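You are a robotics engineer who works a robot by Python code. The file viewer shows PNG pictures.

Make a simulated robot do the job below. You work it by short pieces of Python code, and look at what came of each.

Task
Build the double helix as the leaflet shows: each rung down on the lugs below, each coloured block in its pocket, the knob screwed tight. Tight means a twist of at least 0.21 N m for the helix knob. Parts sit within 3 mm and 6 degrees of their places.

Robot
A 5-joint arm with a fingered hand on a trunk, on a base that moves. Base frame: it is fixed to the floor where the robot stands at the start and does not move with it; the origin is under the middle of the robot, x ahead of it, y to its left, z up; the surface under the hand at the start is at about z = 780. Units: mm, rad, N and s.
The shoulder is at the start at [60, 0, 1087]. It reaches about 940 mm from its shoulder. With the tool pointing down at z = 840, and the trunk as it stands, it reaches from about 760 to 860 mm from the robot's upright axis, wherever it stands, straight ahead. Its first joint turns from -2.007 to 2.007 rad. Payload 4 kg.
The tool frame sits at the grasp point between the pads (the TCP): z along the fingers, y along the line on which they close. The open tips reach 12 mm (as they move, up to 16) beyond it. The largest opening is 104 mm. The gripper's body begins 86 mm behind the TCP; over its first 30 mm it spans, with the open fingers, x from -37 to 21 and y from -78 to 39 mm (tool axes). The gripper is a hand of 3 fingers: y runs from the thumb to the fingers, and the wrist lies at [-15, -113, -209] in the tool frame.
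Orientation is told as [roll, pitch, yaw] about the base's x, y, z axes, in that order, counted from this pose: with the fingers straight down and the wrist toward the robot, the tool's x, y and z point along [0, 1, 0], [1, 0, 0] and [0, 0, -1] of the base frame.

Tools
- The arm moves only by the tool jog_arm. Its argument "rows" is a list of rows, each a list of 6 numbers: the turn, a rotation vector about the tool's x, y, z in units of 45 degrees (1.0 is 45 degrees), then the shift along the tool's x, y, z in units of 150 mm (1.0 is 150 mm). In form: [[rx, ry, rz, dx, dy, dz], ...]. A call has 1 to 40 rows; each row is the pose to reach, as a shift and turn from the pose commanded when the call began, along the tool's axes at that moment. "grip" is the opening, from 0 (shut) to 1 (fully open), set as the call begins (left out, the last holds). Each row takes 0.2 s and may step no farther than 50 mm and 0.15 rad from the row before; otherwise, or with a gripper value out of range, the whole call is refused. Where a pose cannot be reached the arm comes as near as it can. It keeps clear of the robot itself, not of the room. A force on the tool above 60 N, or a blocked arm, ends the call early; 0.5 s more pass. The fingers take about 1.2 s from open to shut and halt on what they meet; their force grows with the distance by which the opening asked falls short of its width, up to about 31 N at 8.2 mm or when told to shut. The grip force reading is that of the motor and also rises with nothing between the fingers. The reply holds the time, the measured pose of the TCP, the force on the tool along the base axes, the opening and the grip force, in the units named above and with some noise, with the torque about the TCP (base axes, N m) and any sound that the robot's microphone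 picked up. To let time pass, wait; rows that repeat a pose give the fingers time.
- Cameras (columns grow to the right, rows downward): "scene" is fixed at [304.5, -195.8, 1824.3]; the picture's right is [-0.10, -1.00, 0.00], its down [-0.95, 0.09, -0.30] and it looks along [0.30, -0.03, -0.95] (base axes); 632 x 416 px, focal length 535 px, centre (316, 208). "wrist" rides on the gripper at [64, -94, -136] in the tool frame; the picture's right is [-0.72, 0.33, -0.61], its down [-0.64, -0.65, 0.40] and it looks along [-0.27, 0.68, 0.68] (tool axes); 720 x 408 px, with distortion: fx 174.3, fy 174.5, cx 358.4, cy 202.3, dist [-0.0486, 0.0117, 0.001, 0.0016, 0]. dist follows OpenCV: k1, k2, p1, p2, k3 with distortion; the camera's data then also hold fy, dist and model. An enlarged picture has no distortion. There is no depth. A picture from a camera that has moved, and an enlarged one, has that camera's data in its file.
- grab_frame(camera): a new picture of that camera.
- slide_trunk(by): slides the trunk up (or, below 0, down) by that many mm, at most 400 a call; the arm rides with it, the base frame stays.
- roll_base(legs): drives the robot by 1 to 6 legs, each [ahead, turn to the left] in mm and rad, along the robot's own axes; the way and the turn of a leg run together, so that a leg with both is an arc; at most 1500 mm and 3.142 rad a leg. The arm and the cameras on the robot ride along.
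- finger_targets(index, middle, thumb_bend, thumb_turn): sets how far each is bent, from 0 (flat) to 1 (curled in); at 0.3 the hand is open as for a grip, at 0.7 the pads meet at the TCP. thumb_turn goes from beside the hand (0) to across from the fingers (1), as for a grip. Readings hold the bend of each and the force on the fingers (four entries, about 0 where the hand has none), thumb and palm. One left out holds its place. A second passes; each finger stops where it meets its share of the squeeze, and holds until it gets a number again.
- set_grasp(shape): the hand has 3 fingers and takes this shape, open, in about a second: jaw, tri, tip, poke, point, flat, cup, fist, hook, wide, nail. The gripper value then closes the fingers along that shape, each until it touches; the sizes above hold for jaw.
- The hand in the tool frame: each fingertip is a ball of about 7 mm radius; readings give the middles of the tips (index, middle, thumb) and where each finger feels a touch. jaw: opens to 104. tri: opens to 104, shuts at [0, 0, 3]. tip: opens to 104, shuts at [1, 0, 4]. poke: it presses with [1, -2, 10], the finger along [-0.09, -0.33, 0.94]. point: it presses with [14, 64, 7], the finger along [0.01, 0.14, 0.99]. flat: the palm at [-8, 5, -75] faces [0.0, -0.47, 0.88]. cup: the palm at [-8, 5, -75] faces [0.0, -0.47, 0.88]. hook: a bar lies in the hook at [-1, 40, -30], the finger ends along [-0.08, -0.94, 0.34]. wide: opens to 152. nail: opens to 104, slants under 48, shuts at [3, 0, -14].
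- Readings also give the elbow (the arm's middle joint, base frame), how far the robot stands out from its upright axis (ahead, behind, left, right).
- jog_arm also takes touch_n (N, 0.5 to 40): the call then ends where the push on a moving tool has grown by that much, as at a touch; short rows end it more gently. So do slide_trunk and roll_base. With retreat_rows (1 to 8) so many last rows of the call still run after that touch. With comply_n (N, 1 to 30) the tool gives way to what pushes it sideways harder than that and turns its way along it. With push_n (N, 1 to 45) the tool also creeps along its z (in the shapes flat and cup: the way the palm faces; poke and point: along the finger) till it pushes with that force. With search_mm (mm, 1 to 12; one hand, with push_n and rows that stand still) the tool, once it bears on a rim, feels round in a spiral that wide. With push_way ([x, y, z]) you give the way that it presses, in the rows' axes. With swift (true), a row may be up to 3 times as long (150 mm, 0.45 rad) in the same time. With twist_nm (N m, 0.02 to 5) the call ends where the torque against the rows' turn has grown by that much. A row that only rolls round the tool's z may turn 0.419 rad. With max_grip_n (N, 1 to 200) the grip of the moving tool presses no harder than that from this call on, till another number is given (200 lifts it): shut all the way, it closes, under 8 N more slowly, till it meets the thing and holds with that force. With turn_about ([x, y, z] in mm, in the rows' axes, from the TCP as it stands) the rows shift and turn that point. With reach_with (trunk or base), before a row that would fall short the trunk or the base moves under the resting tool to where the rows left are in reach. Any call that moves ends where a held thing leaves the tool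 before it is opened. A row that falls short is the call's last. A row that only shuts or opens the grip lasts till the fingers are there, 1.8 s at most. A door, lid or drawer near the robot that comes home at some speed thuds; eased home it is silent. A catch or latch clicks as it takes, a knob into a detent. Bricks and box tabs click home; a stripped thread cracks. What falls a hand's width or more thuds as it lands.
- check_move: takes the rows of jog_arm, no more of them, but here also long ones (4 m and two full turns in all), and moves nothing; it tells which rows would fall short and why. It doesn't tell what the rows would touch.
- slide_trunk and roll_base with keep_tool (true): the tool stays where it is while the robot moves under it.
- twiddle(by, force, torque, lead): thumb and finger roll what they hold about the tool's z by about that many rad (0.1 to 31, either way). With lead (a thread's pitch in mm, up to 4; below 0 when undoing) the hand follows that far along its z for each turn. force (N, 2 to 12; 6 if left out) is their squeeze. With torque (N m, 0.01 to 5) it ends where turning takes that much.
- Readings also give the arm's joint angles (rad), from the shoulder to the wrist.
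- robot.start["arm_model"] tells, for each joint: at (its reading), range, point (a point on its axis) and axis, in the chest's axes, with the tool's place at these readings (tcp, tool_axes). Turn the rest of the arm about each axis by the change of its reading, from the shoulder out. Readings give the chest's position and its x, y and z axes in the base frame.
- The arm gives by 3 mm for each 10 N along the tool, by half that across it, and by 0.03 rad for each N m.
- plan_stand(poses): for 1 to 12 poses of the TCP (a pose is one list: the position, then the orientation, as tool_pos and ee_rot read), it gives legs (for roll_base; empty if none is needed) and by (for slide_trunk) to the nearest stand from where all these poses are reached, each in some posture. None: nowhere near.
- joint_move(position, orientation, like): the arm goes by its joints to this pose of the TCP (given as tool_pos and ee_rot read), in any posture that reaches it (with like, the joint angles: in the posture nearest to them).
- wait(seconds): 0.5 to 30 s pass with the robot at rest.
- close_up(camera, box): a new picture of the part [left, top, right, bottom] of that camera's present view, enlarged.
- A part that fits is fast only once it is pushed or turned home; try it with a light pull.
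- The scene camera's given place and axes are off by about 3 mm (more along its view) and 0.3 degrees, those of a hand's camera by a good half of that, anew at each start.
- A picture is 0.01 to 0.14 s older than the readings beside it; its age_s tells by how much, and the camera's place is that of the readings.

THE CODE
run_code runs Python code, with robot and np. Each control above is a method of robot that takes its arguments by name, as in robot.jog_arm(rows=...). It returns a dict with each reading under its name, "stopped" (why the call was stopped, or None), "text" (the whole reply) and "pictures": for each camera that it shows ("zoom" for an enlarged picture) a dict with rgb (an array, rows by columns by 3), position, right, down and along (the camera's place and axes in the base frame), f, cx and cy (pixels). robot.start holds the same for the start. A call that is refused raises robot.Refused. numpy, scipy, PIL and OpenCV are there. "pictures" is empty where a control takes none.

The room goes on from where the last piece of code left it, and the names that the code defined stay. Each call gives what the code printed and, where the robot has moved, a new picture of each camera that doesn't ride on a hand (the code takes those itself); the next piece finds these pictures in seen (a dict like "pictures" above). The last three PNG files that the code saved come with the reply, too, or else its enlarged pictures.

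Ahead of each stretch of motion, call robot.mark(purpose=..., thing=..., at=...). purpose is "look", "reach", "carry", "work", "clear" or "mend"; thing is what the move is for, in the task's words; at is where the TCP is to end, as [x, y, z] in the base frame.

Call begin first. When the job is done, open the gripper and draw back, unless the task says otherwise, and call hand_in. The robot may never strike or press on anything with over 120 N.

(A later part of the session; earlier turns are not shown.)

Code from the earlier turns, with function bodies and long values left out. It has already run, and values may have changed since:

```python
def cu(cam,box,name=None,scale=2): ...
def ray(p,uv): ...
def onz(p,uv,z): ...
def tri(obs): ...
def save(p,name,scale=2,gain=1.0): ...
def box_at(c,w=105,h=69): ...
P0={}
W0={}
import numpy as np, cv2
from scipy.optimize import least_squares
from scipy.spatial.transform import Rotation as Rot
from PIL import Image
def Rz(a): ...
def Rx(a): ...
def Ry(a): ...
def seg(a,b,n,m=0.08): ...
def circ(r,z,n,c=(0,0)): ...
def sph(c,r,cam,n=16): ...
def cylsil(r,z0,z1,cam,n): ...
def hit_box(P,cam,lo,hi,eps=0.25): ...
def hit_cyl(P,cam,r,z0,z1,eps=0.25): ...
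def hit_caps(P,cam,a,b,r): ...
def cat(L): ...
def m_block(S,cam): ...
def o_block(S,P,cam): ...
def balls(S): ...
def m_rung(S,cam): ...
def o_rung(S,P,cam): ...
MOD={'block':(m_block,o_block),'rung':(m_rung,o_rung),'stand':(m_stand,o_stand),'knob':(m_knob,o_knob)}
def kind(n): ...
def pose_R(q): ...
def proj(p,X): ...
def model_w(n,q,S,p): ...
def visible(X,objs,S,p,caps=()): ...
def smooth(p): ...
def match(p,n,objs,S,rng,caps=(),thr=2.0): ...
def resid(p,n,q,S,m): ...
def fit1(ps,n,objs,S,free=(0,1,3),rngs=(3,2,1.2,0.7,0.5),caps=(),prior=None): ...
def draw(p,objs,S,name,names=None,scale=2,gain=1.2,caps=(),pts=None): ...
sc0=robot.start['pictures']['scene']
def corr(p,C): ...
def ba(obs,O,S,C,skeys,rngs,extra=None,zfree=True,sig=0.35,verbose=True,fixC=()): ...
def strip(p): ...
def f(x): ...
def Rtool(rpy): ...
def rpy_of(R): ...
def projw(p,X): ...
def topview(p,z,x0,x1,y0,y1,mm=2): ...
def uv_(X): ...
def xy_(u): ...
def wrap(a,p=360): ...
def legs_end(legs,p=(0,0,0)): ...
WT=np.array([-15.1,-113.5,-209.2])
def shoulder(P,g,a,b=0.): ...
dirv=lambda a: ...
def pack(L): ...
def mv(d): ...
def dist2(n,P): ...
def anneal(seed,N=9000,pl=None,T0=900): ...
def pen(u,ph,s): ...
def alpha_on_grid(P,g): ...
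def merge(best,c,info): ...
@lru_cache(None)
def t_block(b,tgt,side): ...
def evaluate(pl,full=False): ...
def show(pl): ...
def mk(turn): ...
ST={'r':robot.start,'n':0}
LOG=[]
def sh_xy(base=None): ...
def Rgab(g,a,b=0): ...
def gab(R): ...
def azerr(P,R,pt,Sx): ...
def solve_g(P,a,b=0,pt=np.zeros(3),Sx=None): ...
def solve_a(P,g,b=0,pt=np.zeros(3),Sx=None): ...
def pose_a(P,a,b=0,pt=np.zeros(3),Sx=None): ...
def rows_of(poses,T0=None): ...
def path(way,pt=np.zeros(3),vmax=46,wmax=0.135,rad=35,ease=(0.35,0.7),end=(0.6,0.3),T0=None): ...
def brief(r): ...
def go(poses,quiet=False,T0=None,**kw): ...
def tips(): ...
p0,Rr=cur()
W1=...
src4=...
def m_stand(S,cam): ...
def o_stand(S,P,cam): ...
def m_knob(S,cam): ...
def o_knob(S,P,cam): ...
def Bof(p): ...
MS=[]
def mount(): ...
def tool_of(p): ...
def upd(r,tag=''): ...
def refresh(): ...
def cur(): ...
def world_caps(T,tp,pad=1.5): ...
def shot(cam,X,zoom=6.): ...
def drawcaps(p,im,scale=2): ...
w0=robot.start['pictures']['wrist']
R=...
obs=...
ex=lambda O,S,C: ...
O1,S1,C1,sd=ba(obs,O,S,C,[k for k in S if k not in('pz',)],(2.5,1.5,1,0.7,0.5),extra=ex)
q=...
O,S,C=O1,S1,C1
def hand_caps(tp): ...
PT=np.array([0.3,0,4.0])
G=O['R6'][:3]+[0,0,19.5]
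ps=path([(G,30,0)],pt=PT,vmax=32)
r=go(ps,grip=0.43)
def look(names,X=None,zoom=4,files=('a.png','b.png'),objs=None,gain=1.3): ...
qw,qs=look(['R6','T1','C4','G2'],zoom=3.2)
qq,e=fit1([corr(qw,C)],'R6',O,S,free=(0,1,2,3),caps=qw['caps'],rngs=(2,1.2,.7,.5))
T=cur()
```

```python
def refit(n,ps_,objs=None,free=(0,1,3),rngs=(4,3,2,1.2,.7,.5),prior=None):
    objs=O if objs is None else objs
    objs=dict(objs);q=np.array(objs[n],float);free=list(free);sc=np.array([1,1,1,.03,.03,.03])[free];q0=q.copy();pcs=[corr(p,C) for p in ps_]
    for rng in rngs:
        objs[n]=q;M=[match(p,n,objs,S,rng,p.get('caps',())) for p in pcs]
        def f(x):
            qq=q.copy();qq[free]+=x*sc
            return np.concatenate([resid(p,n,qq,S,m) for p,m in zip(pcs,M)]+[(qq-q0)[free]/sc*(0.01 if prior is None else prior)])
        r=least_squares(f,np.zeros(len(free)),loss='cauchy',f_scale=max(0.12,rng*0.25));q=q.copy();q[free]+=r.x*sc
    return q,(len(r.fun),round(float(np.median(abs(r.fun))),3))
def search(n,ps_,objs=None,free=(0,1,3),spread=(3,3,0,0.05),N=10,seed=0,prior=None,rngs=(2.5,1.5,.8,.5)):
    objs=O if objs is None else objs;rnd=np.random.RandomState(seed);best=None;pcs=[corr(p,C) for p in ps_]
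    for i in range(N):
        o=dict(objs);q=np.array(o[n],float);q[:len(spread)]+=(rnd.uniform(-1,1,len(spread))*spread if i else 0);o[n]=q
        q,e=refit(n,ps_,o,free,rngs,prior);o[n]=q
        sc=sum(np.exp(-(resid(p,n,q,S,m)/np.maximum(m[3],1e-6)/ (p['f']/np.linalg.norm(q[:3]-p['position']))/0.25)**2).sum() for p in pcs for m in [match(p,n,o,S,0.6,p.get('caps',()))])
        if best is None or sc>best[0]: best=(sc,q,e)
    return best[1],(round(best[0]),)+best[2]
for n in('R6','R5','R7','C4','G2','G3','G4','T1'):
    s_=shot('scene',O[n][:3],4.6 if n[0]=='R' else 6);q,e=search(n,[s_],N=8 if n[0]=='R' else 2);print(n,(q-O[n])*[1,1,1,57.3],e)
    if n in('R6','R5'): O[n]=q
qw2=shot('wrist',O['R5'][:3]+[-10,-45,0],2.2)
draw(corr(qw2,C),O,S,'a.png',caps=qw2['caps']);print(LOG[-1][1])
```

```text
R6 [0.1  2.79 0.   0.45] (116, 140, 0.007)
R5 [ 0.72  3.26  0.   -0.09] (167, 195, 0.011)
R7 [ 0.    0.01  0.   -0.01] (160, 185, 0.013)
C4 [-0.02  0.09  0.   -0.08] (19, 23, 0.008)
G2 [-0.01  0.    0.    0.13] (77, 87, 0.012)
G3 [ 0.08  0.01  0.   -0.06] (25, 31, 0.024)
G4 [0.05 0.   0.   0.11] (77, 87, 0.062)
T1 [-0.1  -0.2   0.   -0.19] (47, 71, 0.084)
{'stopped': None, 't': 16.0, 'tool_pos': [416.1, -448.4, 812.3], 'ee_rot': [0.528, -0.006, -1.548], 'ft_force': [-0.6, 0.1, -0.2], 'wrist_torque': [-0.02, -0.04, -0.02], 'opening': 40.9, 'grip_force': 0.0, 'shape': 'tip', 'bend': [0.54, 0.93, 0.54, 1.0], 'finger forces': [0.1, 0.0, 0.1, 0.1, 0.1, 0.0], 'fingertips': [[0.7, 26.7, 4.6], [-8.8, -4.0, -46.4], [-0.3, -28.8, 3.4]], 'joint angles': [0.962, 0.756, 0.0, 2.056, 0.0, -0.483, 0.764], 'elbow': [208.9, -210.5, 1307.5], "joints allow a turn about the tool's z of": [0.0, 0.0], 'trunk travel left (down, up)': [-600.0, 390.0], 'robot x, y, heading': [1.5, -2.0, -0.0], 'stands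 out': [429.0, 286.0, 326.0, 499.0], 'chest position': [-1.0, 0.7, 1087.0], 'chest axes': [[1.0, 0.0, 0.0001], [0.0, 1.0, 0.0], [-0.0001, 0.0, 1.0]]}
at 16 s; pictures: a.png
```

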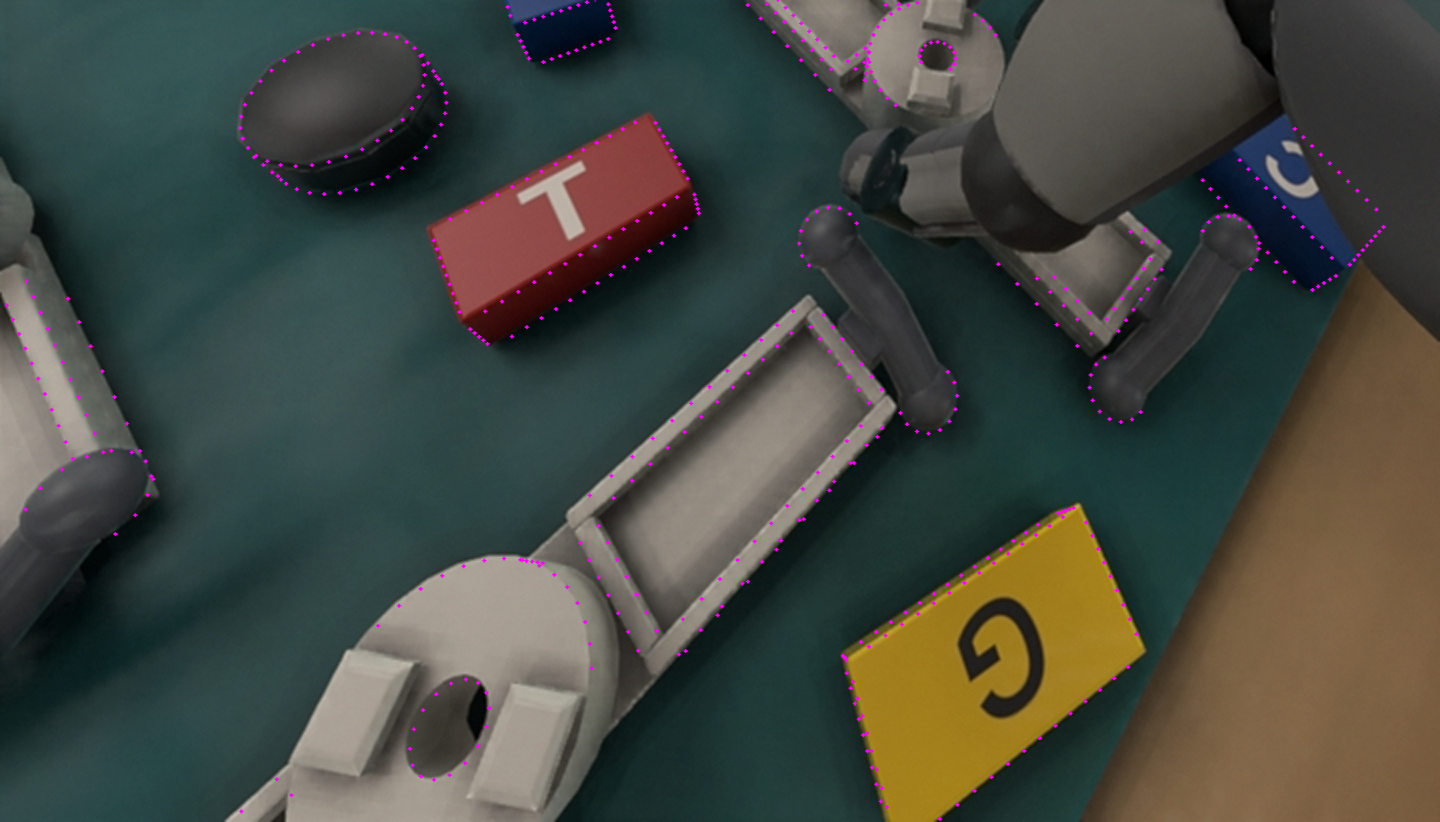

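```python
Ts=tool_of(W0['stand']);Th=tool_of(W1['R4']);Tn=cur()
print('start',Ts[0],np.round(rpy_of(Ts[1]),4).tolist(),robot.start['tool_pos'],robot.start['ee_rot'])
print('hover',Th[0],np.round(rpy_of(Th[1]),4).tolist())
print('now',Tn[0],np.round(rpy_of(Tn[1]),4).tolist(),'target',ps[-1][0],np.round(rpy_of(ps[-1][1]),4).tolist())
AM=robot.start['arm_model']
def fk(q,chest,axes):
    R=np.eye(3);t=np.zeros(3)
    for i in range(7):
        a=np.array(AM['axis'][i],float)
        if not a.any(): continue
        Ri=Rot.from_rotvec(a/np.linalg.norm(a)*(q[i]-AM['at'][i])).as_matrix();c=np.array(AM['point'][i])
        t=t+R@(c-Ri@c);R=R@Ri
    Cx=np.array(axes).T
    return np.array(chest)+Cx@(t+R@AM['tcp']),Cx@R@np.array(AM['tool_axes']).T
for l in [('s',robot.start)]+LOG:
    r=l[1];p,R=fk(r['joint angles'],r['chest position'],r['chest axes']);print(p,np.round(rpy_of(R),4).tolist(),r['joint angles'],r['chest position'])
print(robot.check_move(rows=[[0,0,0,0,0,0]])['text']);print(Tn[0]+tips()@Tn[1].T)
```

```text
start [ 564.42   19.49 1017.27] [0.0044, 0.005, 0.0013] [562.9, 19.6, 1017.1] [0.004, 0.005, 0.003]
hover [ 416.92 -451.18  902.64] [0.5204, 0.0042, -1.5474]
now [ 415.9  -448.53  812.95] [0.525, -0.0049, -1.5478] target [ 413.86 -449.23  811.75] [0.5236, 0.0, -1.5493]
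[ 562.64   19.23 1016.78] [0.0041, 0.0051, 0.0035] [-0.009, 0.152, 0.0, 2.084, 0.0, 0.265, 0.007] [0.7, -0.7, 1086.1]
[ 415.99 -450.42  903.42] [0.5209, 0.0041, -1.5472] [0.962, 0.522, 0.0, 2.08, 0.0, -0.262, 0.764] [-0.9, 0.7, 1087.0]
[ 415.11 -450.39  903.01] [0.5204, 0.0037, -1.5475] [0.963, 0.522, 0.0, 2.082, 0.0, -0.264, 0.763] [-1.0, 0.6, 1087.0]
[ 413.83 -447.29  812.61] [0.5272, -0.005, -1.5472] [0.962, 0.756, 0.0, 2.056, 0.0, -0.483, 0.764] [-1.0, 0.7, 1087.0]
every row is in reach
fingertips at the last pose, as now bent (base frame): [[417.0, -476.0, 809.0], [383.0, -446.0, 848.0], [415.0, -420.0, 809.0]]
[[ 419.42 -475.17  809.45]
 [ 384.94 -445.06  848.67]
 [ 416.68 -419.72  809.72]]
at 16 s; pictures: scene
```

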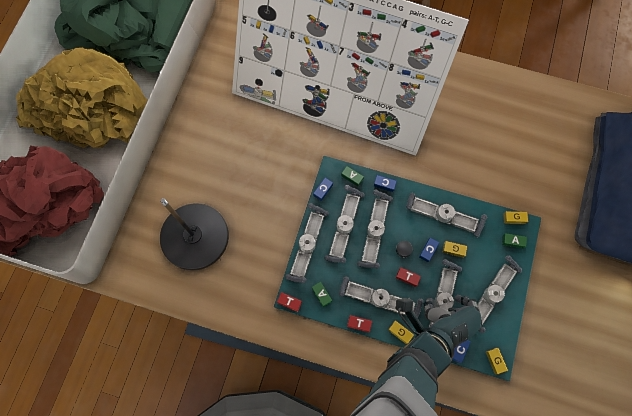

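```python
T=cur();mid=T[0]+T[1]@tips()[[0,2]].mean(0)
d=O['R6'][:3]+[0,0,20.3]-mid;d[1]*=0.3;print(d)
r=go([(T[0]+d,T[1])]*2,grip=0.0,max_grip_n=8);print(r['text'])
qw,qs=look(['R6'],zoom=3.2)
q,e=search('R6',[qw,qs],N=4);print((q-O['R6'])*[1,1,1,57.3],e);O['R6']=q
T=cur();print('tips rel hub',T[0]+tips()[[0,2]]@T[1].T-O['R6'][:3])
```

```text
[-1.83  0.31 -0.34]
2 rows t 16.8 pos [ 412.8 -448.9  811.6] gab [-66.   30.1  -0.3] F [-0.2, 0.2, -0.4] T [0.03, -0.01, -0.02] open 26.1 grip 3.2 stop None | err [-0.68  0.46 -0.61] [-0.09 -0.03 -0.1 ] ['touch: [[0.6, 13.5, 4.6], -, [-0.2, -16.2, 2.7]]', "joints allow a turn about the tool's z of: [0.0, 0.0]"]
t: 16.8
tool_pos: [412.8, -448.9, 811.6]
ee_rot: [0.525, -0.006, -1.547]
ft_force: [-0.2, 0.2, -0.4]
wrist_torque: [0.03, -0.01, -0.02]
opening: 26.1
grip_force: 3.2
shape: tip
bend: [0.59, 0.93, 0.58, 1.0]
finger forces: [1.4, 0.0, 0.0, 0.0, 1.1, 0.0]
fingertips: [[-0.3, 19.0, 3.9], [-8.8, -4.0, -46.4], [0.4, -23.4, 2.4]]
touch: [[0.6, 13.5, 4.6], -, [-0.2, -16.2, 2.7]]
joint angles: [0.965, 0.754, 0.0, 2.061, 0.0, -0.487, 0.763]
elbow: [206.0, -215.3, 1310.2]
joints allow a turn about the tool's z of: [0.0, 0.0]
trunk travel left (down, up): [-600.0, 390.0]
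robot x, y, heading: [1.5, -2.0, -0.0]
stands out: [426.0, 286.0, 326.0, 493.0]
chest position: [-1.0, 0.6, 1087.0]
chest axes: [[1.0, 0.0, 0.0], [0.0, 1.0, 0.0001], [0.0, -0.0001, 1.0]]
[ 0.09  0.1   0.   -0.17] (164, 297, 0.156)
tips rel hub [[ -0.82 -20.44  19.66]
 [ -1.86  21.96  21.03]]
at 17 s; pictures: scene, a.png, b.png
```

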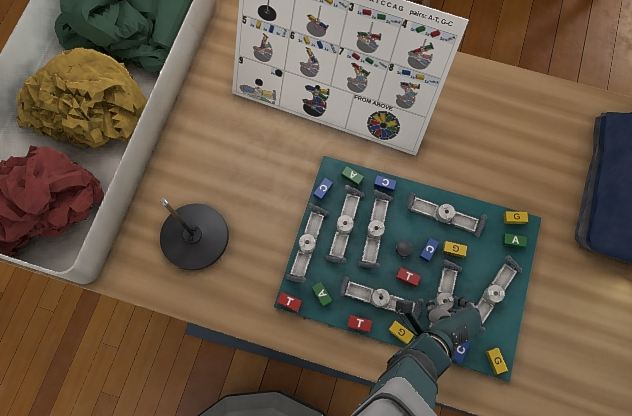

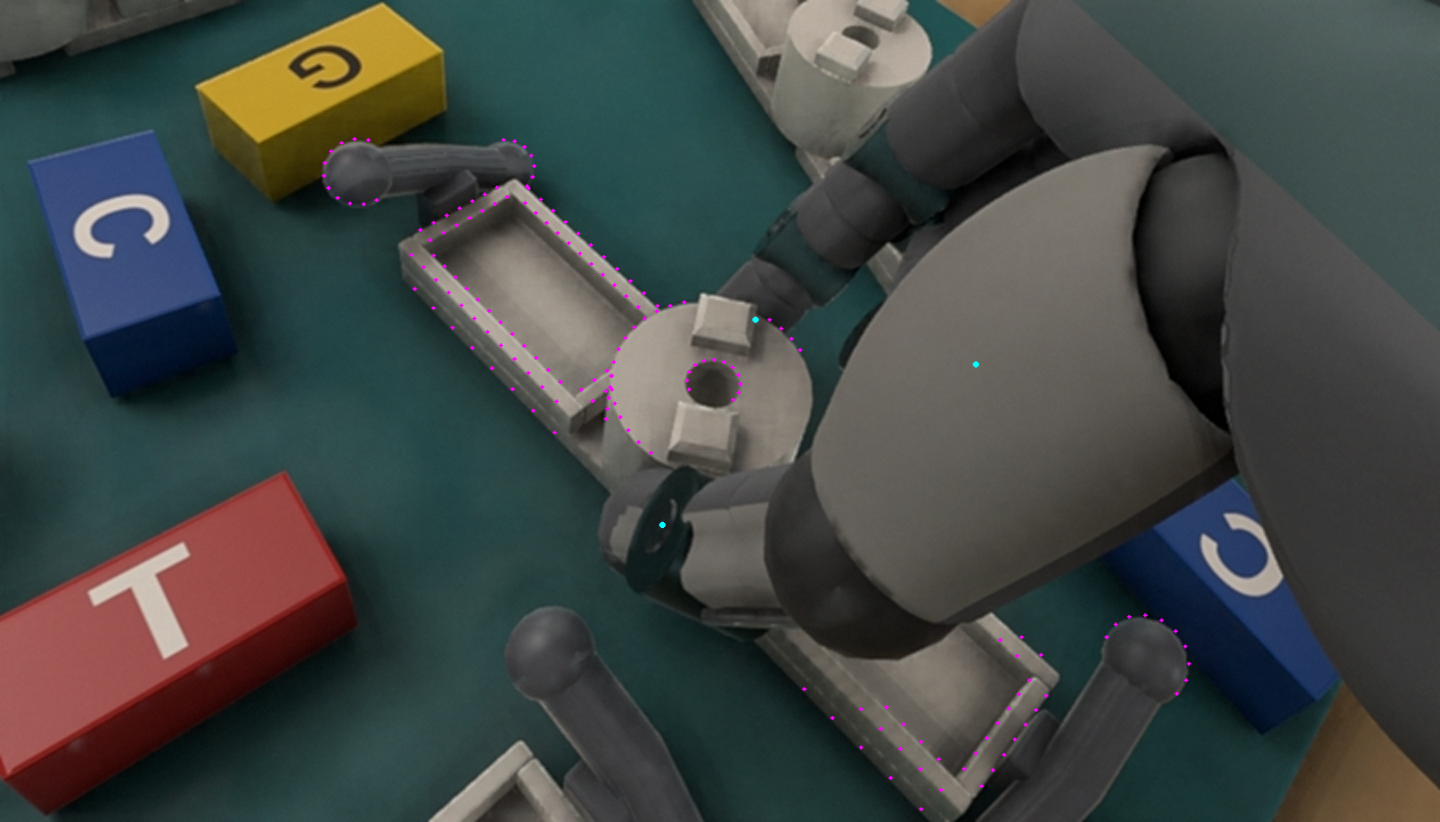

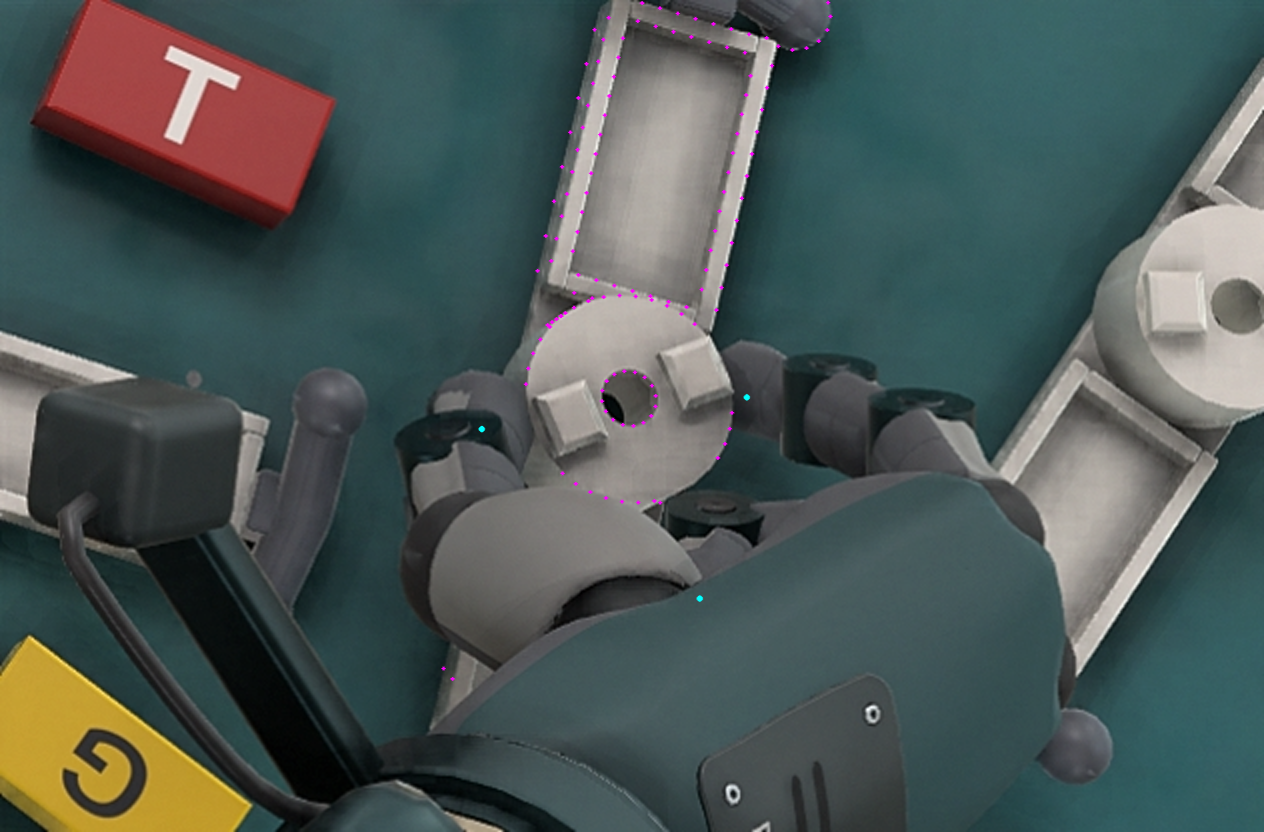

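```python
def path(way,pt=np.zeros(3),vmax=46,wmax=0.135,rad=35,v0=6,v1=4,k=0.5,T0=None):
    p0,Rr=T0 or cur();g=gab(Rr);Q=[np.r_[p0+Rr@pt,g[1],g[2]]]+[np.r_[w[0],w[1],w[2] if len(w)>2 else 0] for w in way];Q=np.array(Q,float)
    D=[Q[0]]
    for i in range(1,len(Q)):
        if i<len(Q)-1:
            l0=np.linalg.norm(Q[i,:3]-Q[i-1,:3]);l1=np.linalg.norm(Q[i+1,:3]-Q[i,:3]);r=rad[i-1] if np.ndim(rad) else rad
            A=Q[i]+(Q[i-1]-Q[i])*min(0.9 if i==1 else 0.5,r/max(l0,1e-6));B=Q[i]+(Q[i+1]-Q[i])*min(0.9 if i==len(Q)-2 else 0.5,r/max(l1,1e-6))
            D+=list(np.linspace(D[-1],A,14)[1:]);D+=[(1-t)**2*A+2*t*(1-t)*Q[i]+t*t*B for t in np.linspace(0,1,12)[1:]]
        else: D+=list(np.linspace(D[-1],Q[i],14)[1:])
    D=np.array(D);PS=[pose_a(d[:3],d[3],d[4],pt) for d in D]
    ds=[max(np.linalg.norm(b[0]-a[0]),Rot.from_matrix(a[1].T@b[1]).magnitude()/wmax*46,1e-6) for a,b in zip(PS[:-1],PS[1:])]
    s=np.r_[0,np.cumsum(ds)];L=s[-1];x=np.linspace(0,L,600)
    v=np.minimum(vmax,np.minimum(v0+k*x,v1+k*(L-x)));tt=np.r_[0,np.cumsum(np.diff(x)/((v[1:]+v[:-1])/2))]
    n=max(1,int(np.ceil(tt[-1])));t=np.interp(np.arange(1,n+1)/n*tt[-1],tt,x)
    E=np.stack([np.interp(t,s,D[:,j]) for j in range(5)],1)
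    return [pose_a(d[:3],d[3],d[4],pt) for d in E]
def inhand(q,T=None):
    T=T or cur();return T[1].T@(q[:3]-T[0]),T[1].T@pose_R(q)
def q_of(p,R):
    z=R[:,2];ax=np.cross([0,0,1],z);s=np.linalg.norm(ax);rv=ax/s*np.arctan2(s,z[2]) if s>1e-9 else np.zeros(3)
    Y=Rot.from_rotvec(rv).as_matrix().T@R;return np.r_[p,np.arctan2(Y[1,0],Y[0,0]),rv[:2]]
def held_q(H,T=None):
    T=T or cur();return q_of(T[0]+T[1]@H[0],T[1]@H[1])
def fq(q): q=np.array(q,float);q[3:]*=57.3;return q.round(2)
refresh();H=inhand(O['R6']);print(H[0])
ROD=O['stand'][:3]+[0,0,S['rh']];print('rod top',ROD)
b=O['R6'][:3];tg=ROD+[0,0,14]
dv=(b-tg)[:2];dv/=np.linalg.norm(dv)
ps=path([(b+[0,0,110],30,0),(np.r_[tg[:2]+dv*110,tg[2]+28],30,0),(tg+[0,0,22],30,0),(tg,30,0)],pt=H[0],rad=[75,80,20],v1=5)
print(len(ps),robot.check_move(rows=rows_of(ps))['text'])
robot.mark(purpose='carry',thing='rung 1',at=list(map(float,pose_a(O['stand'][:3]+[0,0,S['ch']+4],30,0,H[0])[0])))
r=go(ps);print(r['fingertips'],r['finger forces'])
O['R6']=held_q(H)
qw,qs=look(['R6','stand'],zoom=2.6);print(fq(O['R6']))
```

```text
[-9.01 -1.54 21.42]
rod top [ 594.59   23.91 1016.86]
19 every row is in reach
fingertips at the last pose, as now bent (base frame): [[610.0, 9.0, 1052.0], [572.0, -5.0, 1091.0], [575.0, 33.0, 1052.0]]
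19 rows t 21.0 pos [ 593.1   19.  1055.4] gab [-12.5  30.   -0.2] F [0.1, -0.1, -0.3] T [0.0, -0.01, 0.0] open 23.8 grip 8.0 stop None | err [-1.21 -1.79 -0.21] [-0.1  -0.14  0.05] ['touch: [[1.4, 14.1, 4.7], -, [0.5, -16.0, 2.7]]', "joints allow a turn about the tool's z of: [0.0, 0.0]"]
[[1.4, 18.0, 3.1], [-8.1, -2.2, -58.9], [-0.1, -21.0, 3.9]] [7.4, 0.0, 0.0, 0.0, 7.3, 0.0]
[ 593.44   22.08 1030.65   31.06    0.03    0.23]
at 21 s; pictures: scene, a.png, b.png
```

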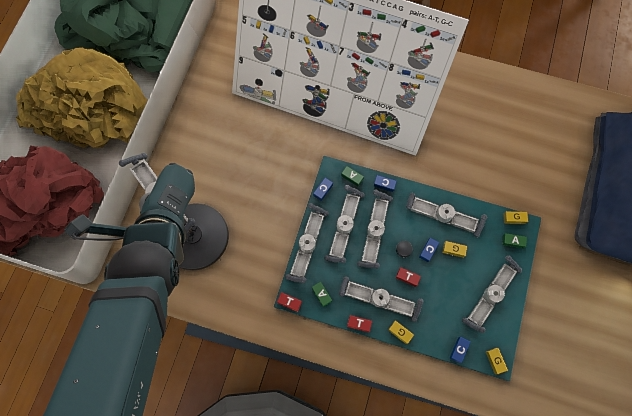

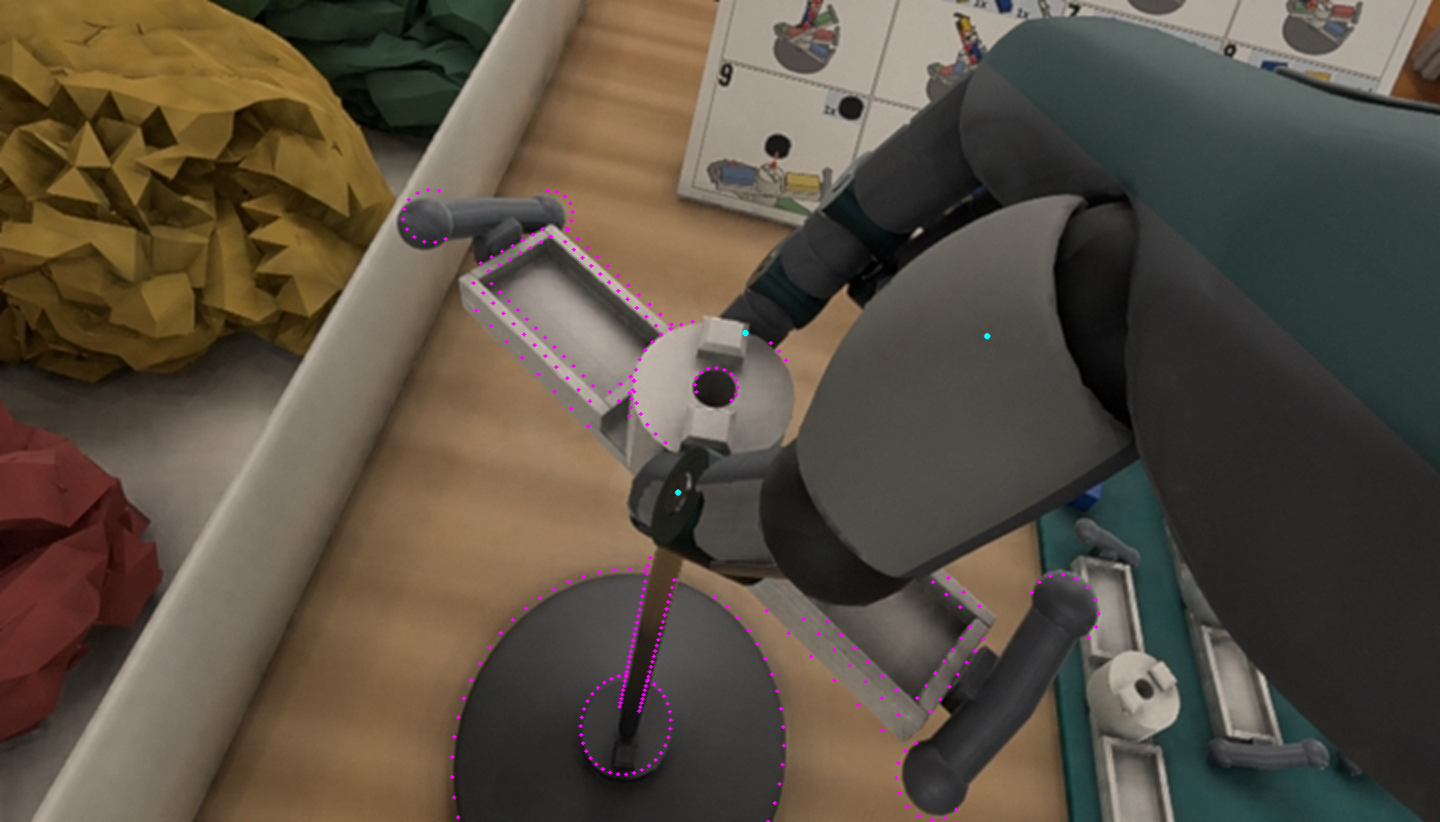

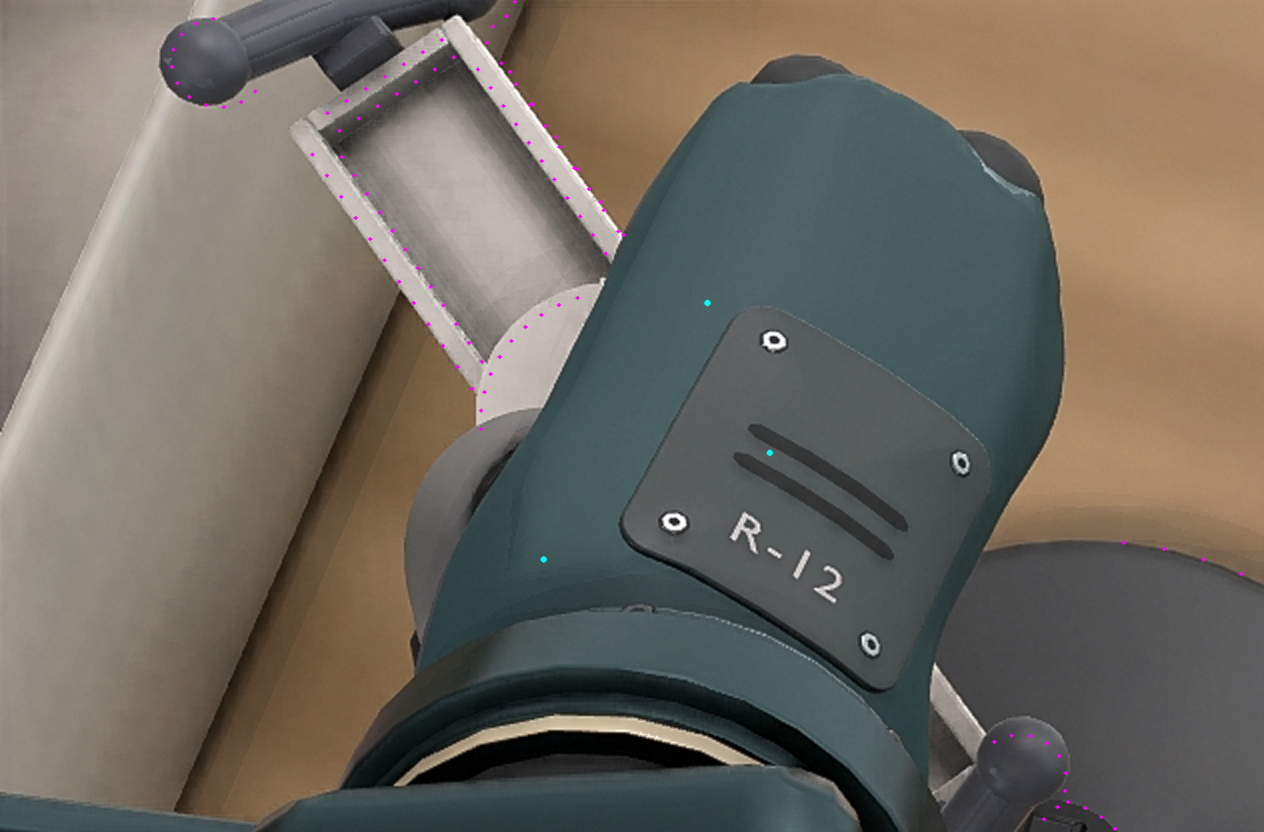

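```python
s=open('vis2.py').read()
s=s.replace("for i in((0,1,2) if n=='stand' else (0,1) if n=='knob' else (0,1,3))","for i in(range(6) if len(O[n])==6 else (0,1,2) if n=='stand' else (0,1) if n=='knob' else (0,1,3))")
s=s.replace("(0.03 if i==3 else 1)","(0.03 if i>=3 else 1)").replace("if n!='stand': O[n][2]+=d","if n!='stand' and len(O[n])==4: O[n][2]+=d")
s=s.replace("[0.7,0.7,0.7,.25,.25,.25]","VSIG")
VSIG=[0.7,0.7,0.7,.25,.25,.25]
open('vis2.py','w').write(s);exec(s)
OC={k:v.copy() for k,v in O1.items()}
# O1 was edited in place for R5 and R6: restore their first poses from the first pictures
for n in('R5','R6'):
    o=dict(OC);o[n]=np.r_[OC[n][:4]] if n=='R5' else np.array([416.12,-449.18,788.94,-0.4]);OC[n],e=search(n,[P0[n]],o,N=8);print(n,OC[n],e)
base_names=list(OC)
for p,_ in obs: p['present']=base_names
OBS=list(obs)
def addview(tag,items,changed):
    """items: (picture,[names]); changed: names whose present pose differs from the first one"""
    pres=[n for n in base_names if n not in changed]+[n+'@'+tag for n in changed]
    for n in changed: OC[n+'@'+tag]=np.array(O[n],float).copy()
    for p,ns in items:
        p['present']=pres;OBS.append((p,[n+'@'+tag if n in changed else n for n in ns]))
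qa=shot('wrist',O['stand'][:3]+[0,0,70],4.2);qb=shot('wrist',O['R6'][:3]+[0,0,20],3.4);qc=shot('wrist',O['R1'][:3],5);qd=shot('wrist',O['T2'][:3],6);qe=shot('scene',O['R6'][:3]+[0,0,10],3.6)
O['R6'],e=search('R6',[qb,qe],free=range(6),spread=(1.5,1.5,1.5,0.02,0.02,0.02),N=4);print(fq(O['R6']),e)
addview('a',[(qa,['stand']),(qb,['R6']),(qe,['R6']),(qc,['R1']),(qd,['T2','A3'])],['R6','R5'])
ex=lambda O,S,C: np.array([(O['stand'][2]-782)/6,(O['R1'][2]-O['stand'][2]-3)/1.0])
def runba(rngs=(2.5,1.5,.8,.5),skeys=None):
    O1,S1,C1,sd=ba(OBS,OC,S,C,[k for k in S if k not in('pz',)] if skeys is None else skeys,rngs,extra=ex)
    print({k:round(float(v),2) for k,v in S1.items()});print({k:v.round(2).tolist() for k,v in C1.items()});print('stand',O1['stand'],'mat',O1['R1'][2],'sd',round(sd[('Z',0,0)],2),[round(float(sd[('C','wrist',i)]),2) for i in range(6)])
    return O1,S1,C1
O2,S2,C2=runba();print(fq(O2['R6@a']))
draw(corr(qa,C2),O2,S2,'a.png',names=['stand'],gain=1.8);draw(corr(qb,C2),{'R6':O2['R6@a']},S2,'b.png',caps=qb['caps']);
```

```text
R5 [ 435.09 -328.51  788.94   -1.98] (140, 187, 0.064)
R6 [ 416.11 -449.18  788.94   -0.4 ] (215, 249, 0.004)
[ 593.56   21.77 1029.4    31.89   -1.01    0.39] (149, 237, 0.09)
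2.5 7472 0.105 0.77
1.5 7425 0.088 0.31
0.8 7319 0.091 0.1
0.5 7273 0.085 0.05
{'bl': 41.95, 'bw': 20.02, 'bh': 17.18, 'hr': 15.99, 'hh': 27.39, 'ho': 4.21, 'tw': 26.81, 'pw': 20.89, 'th': 10.15, 'pz': 4.0, 't0': 17.18, 't1': 65.81, 'p0': 20.17, 'p1': 62.74, 'br': 73.92, 'ba': 0.21, 'bz0': 6.02, 'bz1': 25.14, 'bR': 5.75, 'sr': 67.52, 'sh': 6.97, 'cr': 17.95, 'ch': 20.56, 'rr': 3.83, 'rh': 230.77, 'rt': 2.91, 'kr': 15.76, 'kh': 18.1, 'kb': 6.12}
{'scene': [3.2, -4.28, 4.17, 0.1, -0.55, -1.21], 'wrist': [-2.16, -0.11, -3.01, -1.57, 1.54, 0.03], 'v0': [-0.62, 0.27, 1.06, -0.27, -0.06, 0.04], 'v2': [0.85, 0.35, -0.01, -0.1, 0.09, -0.15], 'v5': [0.33, -0.72, -0.85, 0.36, -0.03, 0.11]}
stand [593.66  24.51 785.46   0.  ] mat 788.5609175307127 sd 1.2 [0.56, 0.73, 0.83, 0.42, 0.45, 1.03]
[ 594.23   23.08 1029.73   32.39   -0.47   -0.35]
at 21 s; pictures: a.png, b.png
```

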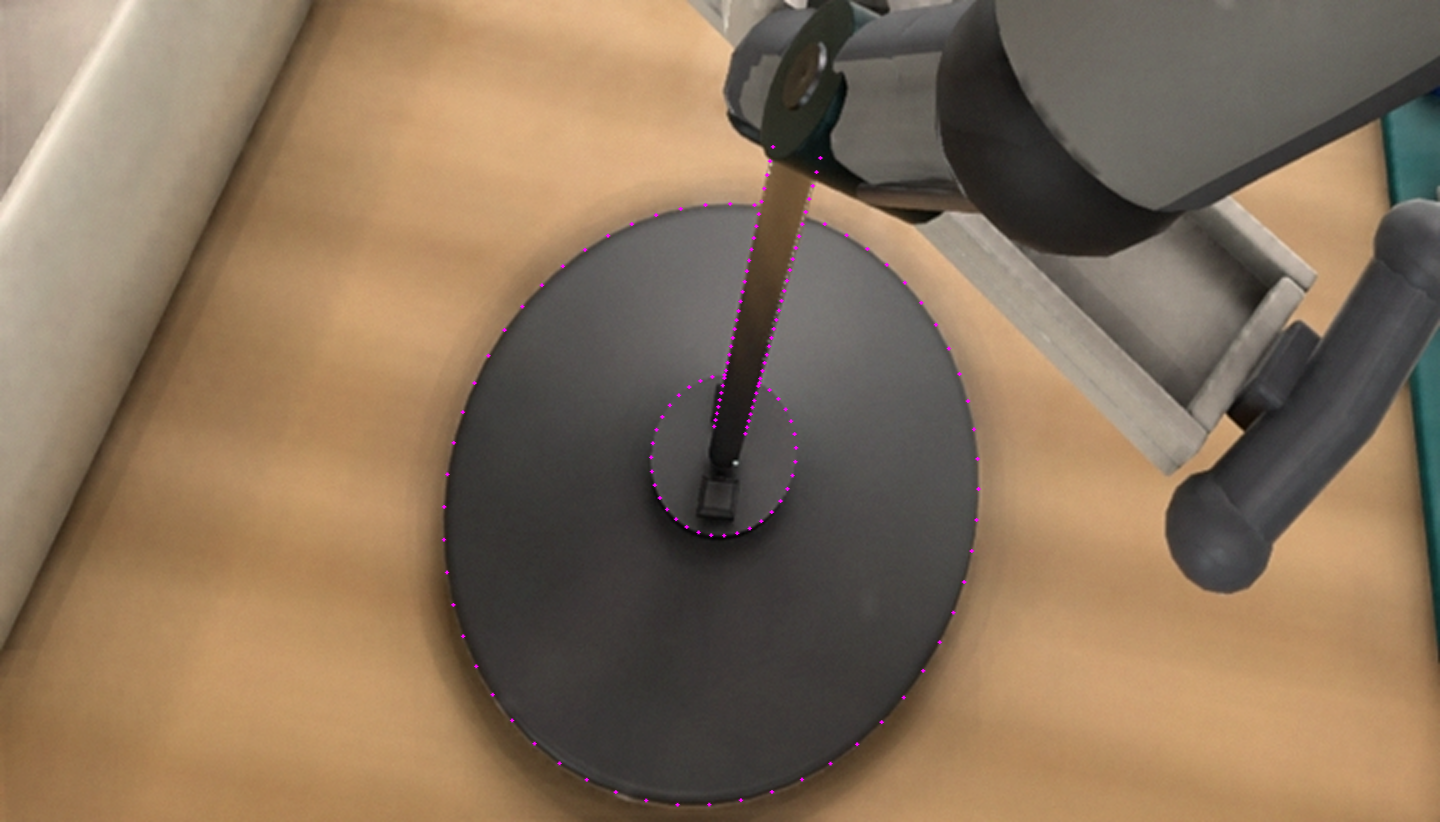

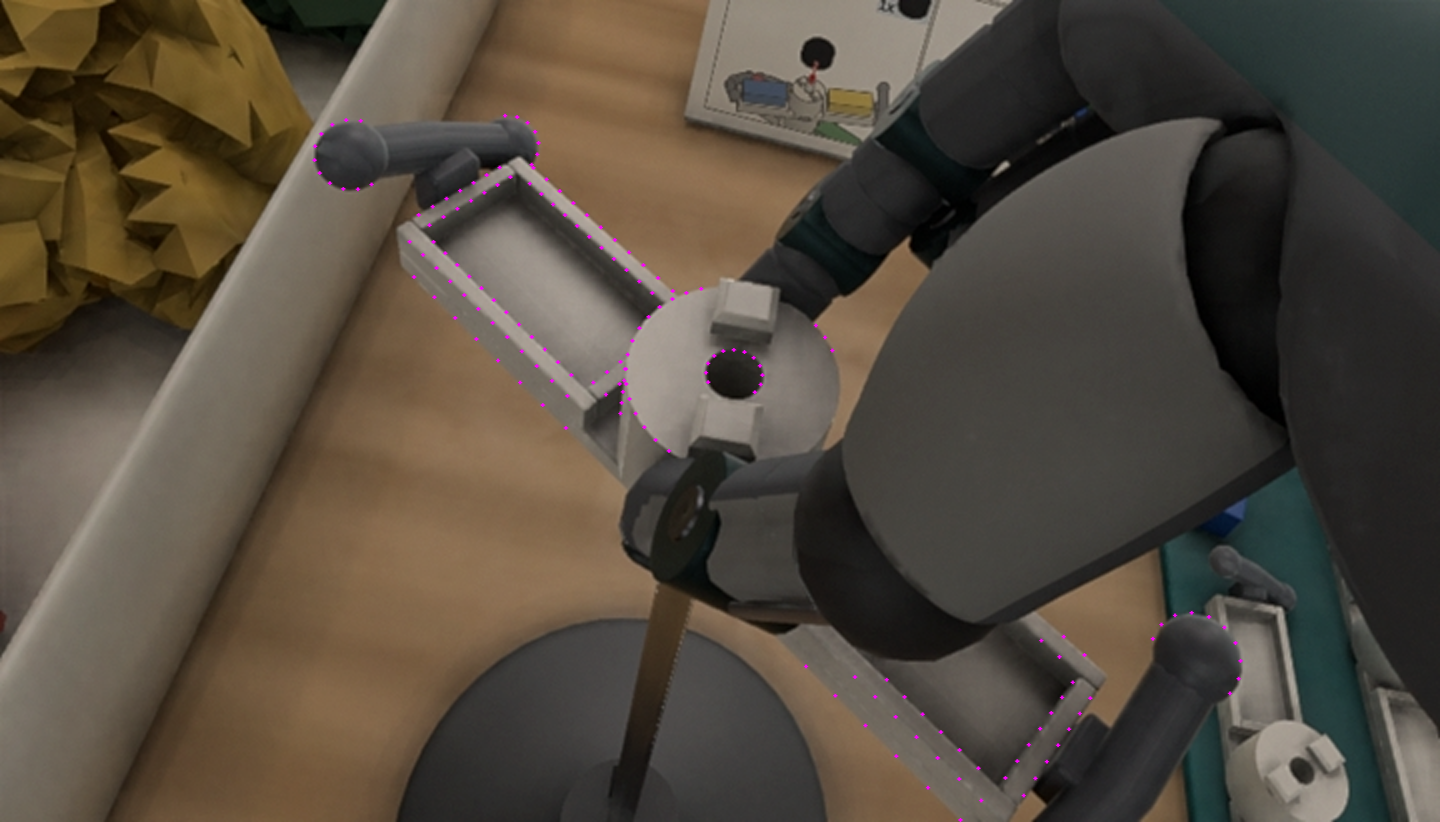

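```python
def adopt(O2,S2,C2,tag):
    global OC,S,C
    OC,S,C=O2,S2,C2
for n in base_names: O[n]=O2[n].copy()
O['R6']=O2['R6@a'].copy();adopt(O2,S2,C2,'a')
O['R5'],e=search('R5',[shot('scene',O['R5'][:3],5.5)],N=8);print('R5',fq(O['R5']),e)
ROD=O['stand'][:3]+[0,0,S['rh']]
def seg_dist(a,b,c,d,n=25):
    P=a+(b-a)*np.linspace(0,1,n)[:,None];v=d-c;t=np.clip((P-c)@v/(v@v),0,1);return np.linalg.norm(P-c-t[:,None]*v,axis=1).min()
def rod_clear(T,tp):
    return [round(float(seg_dist(a,b,O['stand'][:3],ROD)-r-4),1) for a,b,r in world_caps(T,tp,0)]
H=inhand(O['R6']);print(H[0])
for z in(950,900,850,810): print(z,rod_clear(pose_a(np.r_[ROD[:2],z],30,0,H[0]),tips()))
g=gab(cur()[1])
ps=path([(ROD+[0,0,2.5],g[1],g[2])],pt=H[0],v0=4,v1=2.5,vmax=5)
r=go(ps);O['R6']=held_q(H);print(O['R6'][:3]-ROD)
```

```text
R5 [ 435.03 -327.46  788.56 -113.58] (229, 258, 0.007)
[-8.37 -1.47 22.86]
950 [7.7, 18.5, 28.2, 8.0, 18.6, 28.2, 14.4, 12.9, 29.0, 31.3, 43.3, 94.1]
900 [7.7, 18.5, 27.2, 8.0, 18.6, 28.2, 14.4, 12.9, 29.0, 23.5, 41.3, 72.7]
850 [7.7, 18.5, 27.2, 8.0, 18.6, 28.2, 14.4, 12.9, 29.0, 23.5, 41.3, 68.9]
810 [7.7, 18.5, 27.2, 8.0, 18.6, 28.2, 14.4, 12.9, 29.0, 23.5, 41.3, 68.9]
3 rows t 21.9 pos [ 591.7   20.3 1042.7] gab [-12.5  30.   -0.2] F [-0.2, 0.3, -1.0] T [0.0, -0.03, -0.01] open 24.9 grip 7.9 stop None | err [-0.43  0.13 -0.78] [-0.02  0.02 -0.03] ['touch: [[-0.1, 14.2, 4.3], -, [1.2, -16.4, 2.8]]', "joints allow a turn about the tool's z of: [0.0, 0.0]"]
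[-0.44  0.12  1.71]
at 22 s; pictures: scene, 139_zoom.png
```

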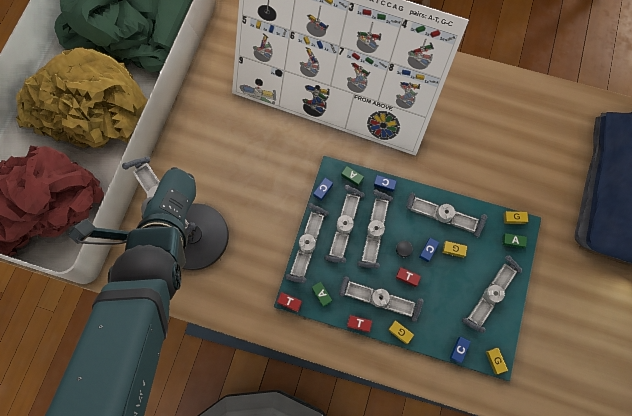

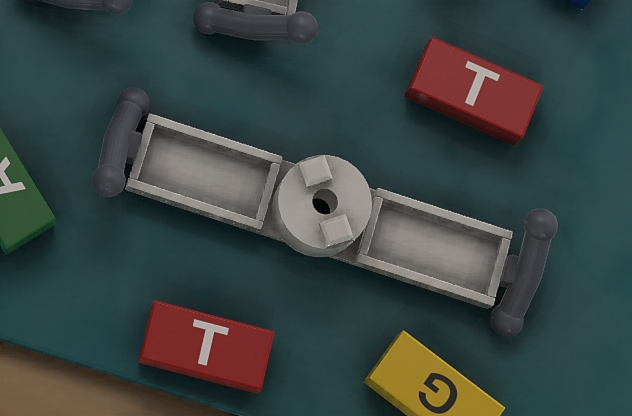

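```python
g=gab(cur()[1])
ps=path([(ROD+[0,0,-45],g[1],g[2])],pt=H[0],v0=1.5,v1=4,vmax=5,k=0.15)
r=go(ps,touch_n=4);O['R6']=held_q(H);print(O['R6'][:3]-ROD,r['finger forces'])
qw,qs=look(['R6','stand'],zoom=2.6,files=('a.png',None))
qa=shot('wrist',O['stand'][:3]+[0,0,70],3.6);qq,e=refit('stand',[qa,qw],free=(0,1),rngs=(2,1,.5));print(qq-O['stand'],e)
q,e=refit('R6',[qw],free=range(6),rngs=(2,1,.7,.5));print(fq(q),q[:3]-ROD,e)
```

```text
13 rows t 24.4 pos [ 590.6   21.  1021.6] gab [-12.5  30.   -0.2] F [0.1, 0.7, 1.3] T [-0.01, -0.01, 0.04] open 24.9 grip 7.8 stop stopped in row 10: the force on the tool changed by as much as was asked; the commanded pose now lies on the row's line, as far along as the tool got | err [-0.78  0.71 25.29] [ 0.18 -0.05  0.02] ['touch: [[0.0, 14.6, 3.3], -, [-0.2, -16.1, 3.1]]', "joints allow a turn about the tool's z of: [0.0, 0.0]", "stopped in row 10: the force on the tool changed by as much as was asked; the commanded pose now lies on the row's line, as far along as the tool got"]
[ -0.76   0.79 -19.69] [7.8, 0.0, 0.0, 0.1, 7.3, 0.0]
[-0.65  1.02  0.    0.  ] (218, 0.121)
[592.62  25.58 997.35  30.99   0.43  -0.45] [ -1.04   1.07 -18.88] (183, 0.089)
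at 24 s; pictures: scene, a.png
```

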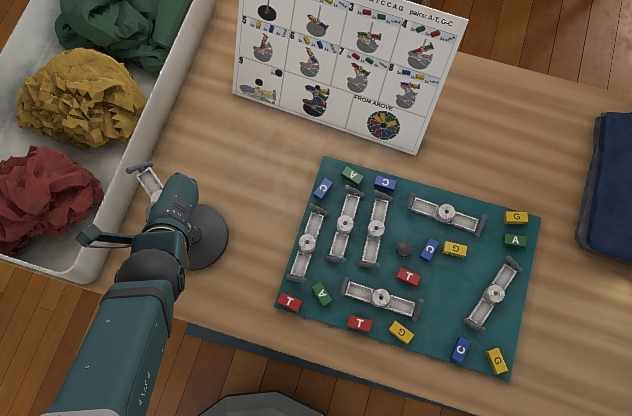

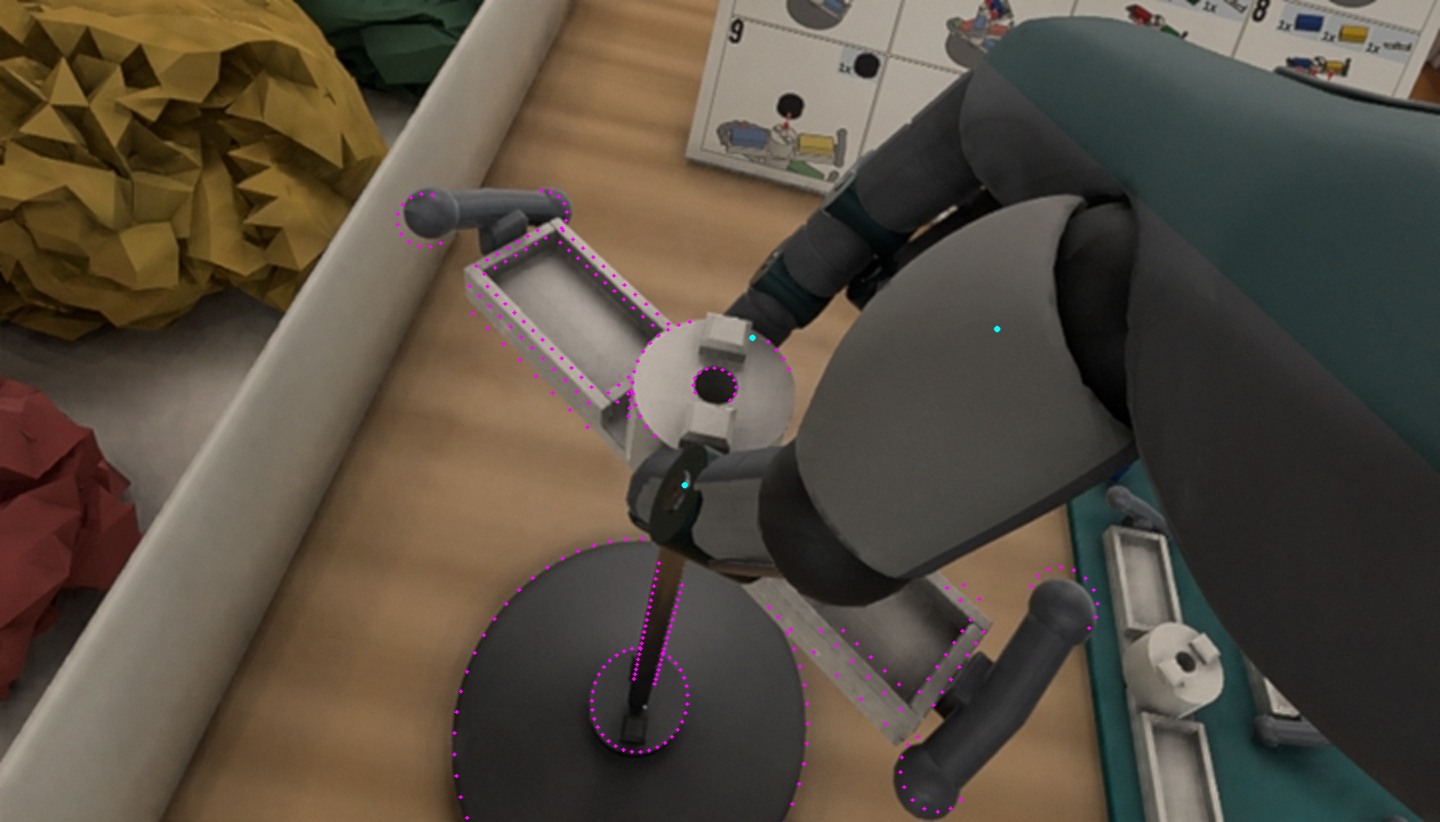

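```python
s1=shot('scene',O['stand'][:3]+[0,-20,0],6);qq,e=refit('stand',[s1],free=(0,1),rngs=(2,1,.5));print('stand by scene',qq-O['stand'],e)
qe=shot('scene',O['R6'][:3]+[0,0,10],3.6);qb=shot('wrist',O['R6'][:3]+[0,0,20],3.4)
q,e=search('R6',[qb,qe],free=range(6),spread=(1,1,1,0.02,0.02,0.02),N=5);print(fq(q),q[:3]-ROD,e)
o=dict(O);o['R6']=q
draw(corr(qe,C),o,S,'a.png',names=['R6','stand'],caps=qe['caps']);draw(corr(qb,C),o,S,'b.png',names=['R6','stand'],caps=qb['caps'])
print(robot.check_move(rows=[[0,0,0,0,0,0]])['text']);T=cur();print(T[0]+tips()@T[1].T)
```

```text
stand by scene [ 0.04 -0.01  0.    0.  ] (37, 0.045)
[593.98  25.36 995.57  31.06   0.45  -0.89] [  0.32   0.85 -20.66] (174, 258, 0.094)
every row is in reach
fingertips at the last pose, as now bent (base frame): [[608.0, 11.0, 1018.0], [570.0, -9.0, 1068.0], [577.0, 34.0, 1019.0]]
[[ 607.48   12.43 1016.91]
 [ 569.21   -7.91 1068.09]
 [ 576.06   34.52 1018.45]]
at 24 s; pictures: scene, a.png, b.png
```

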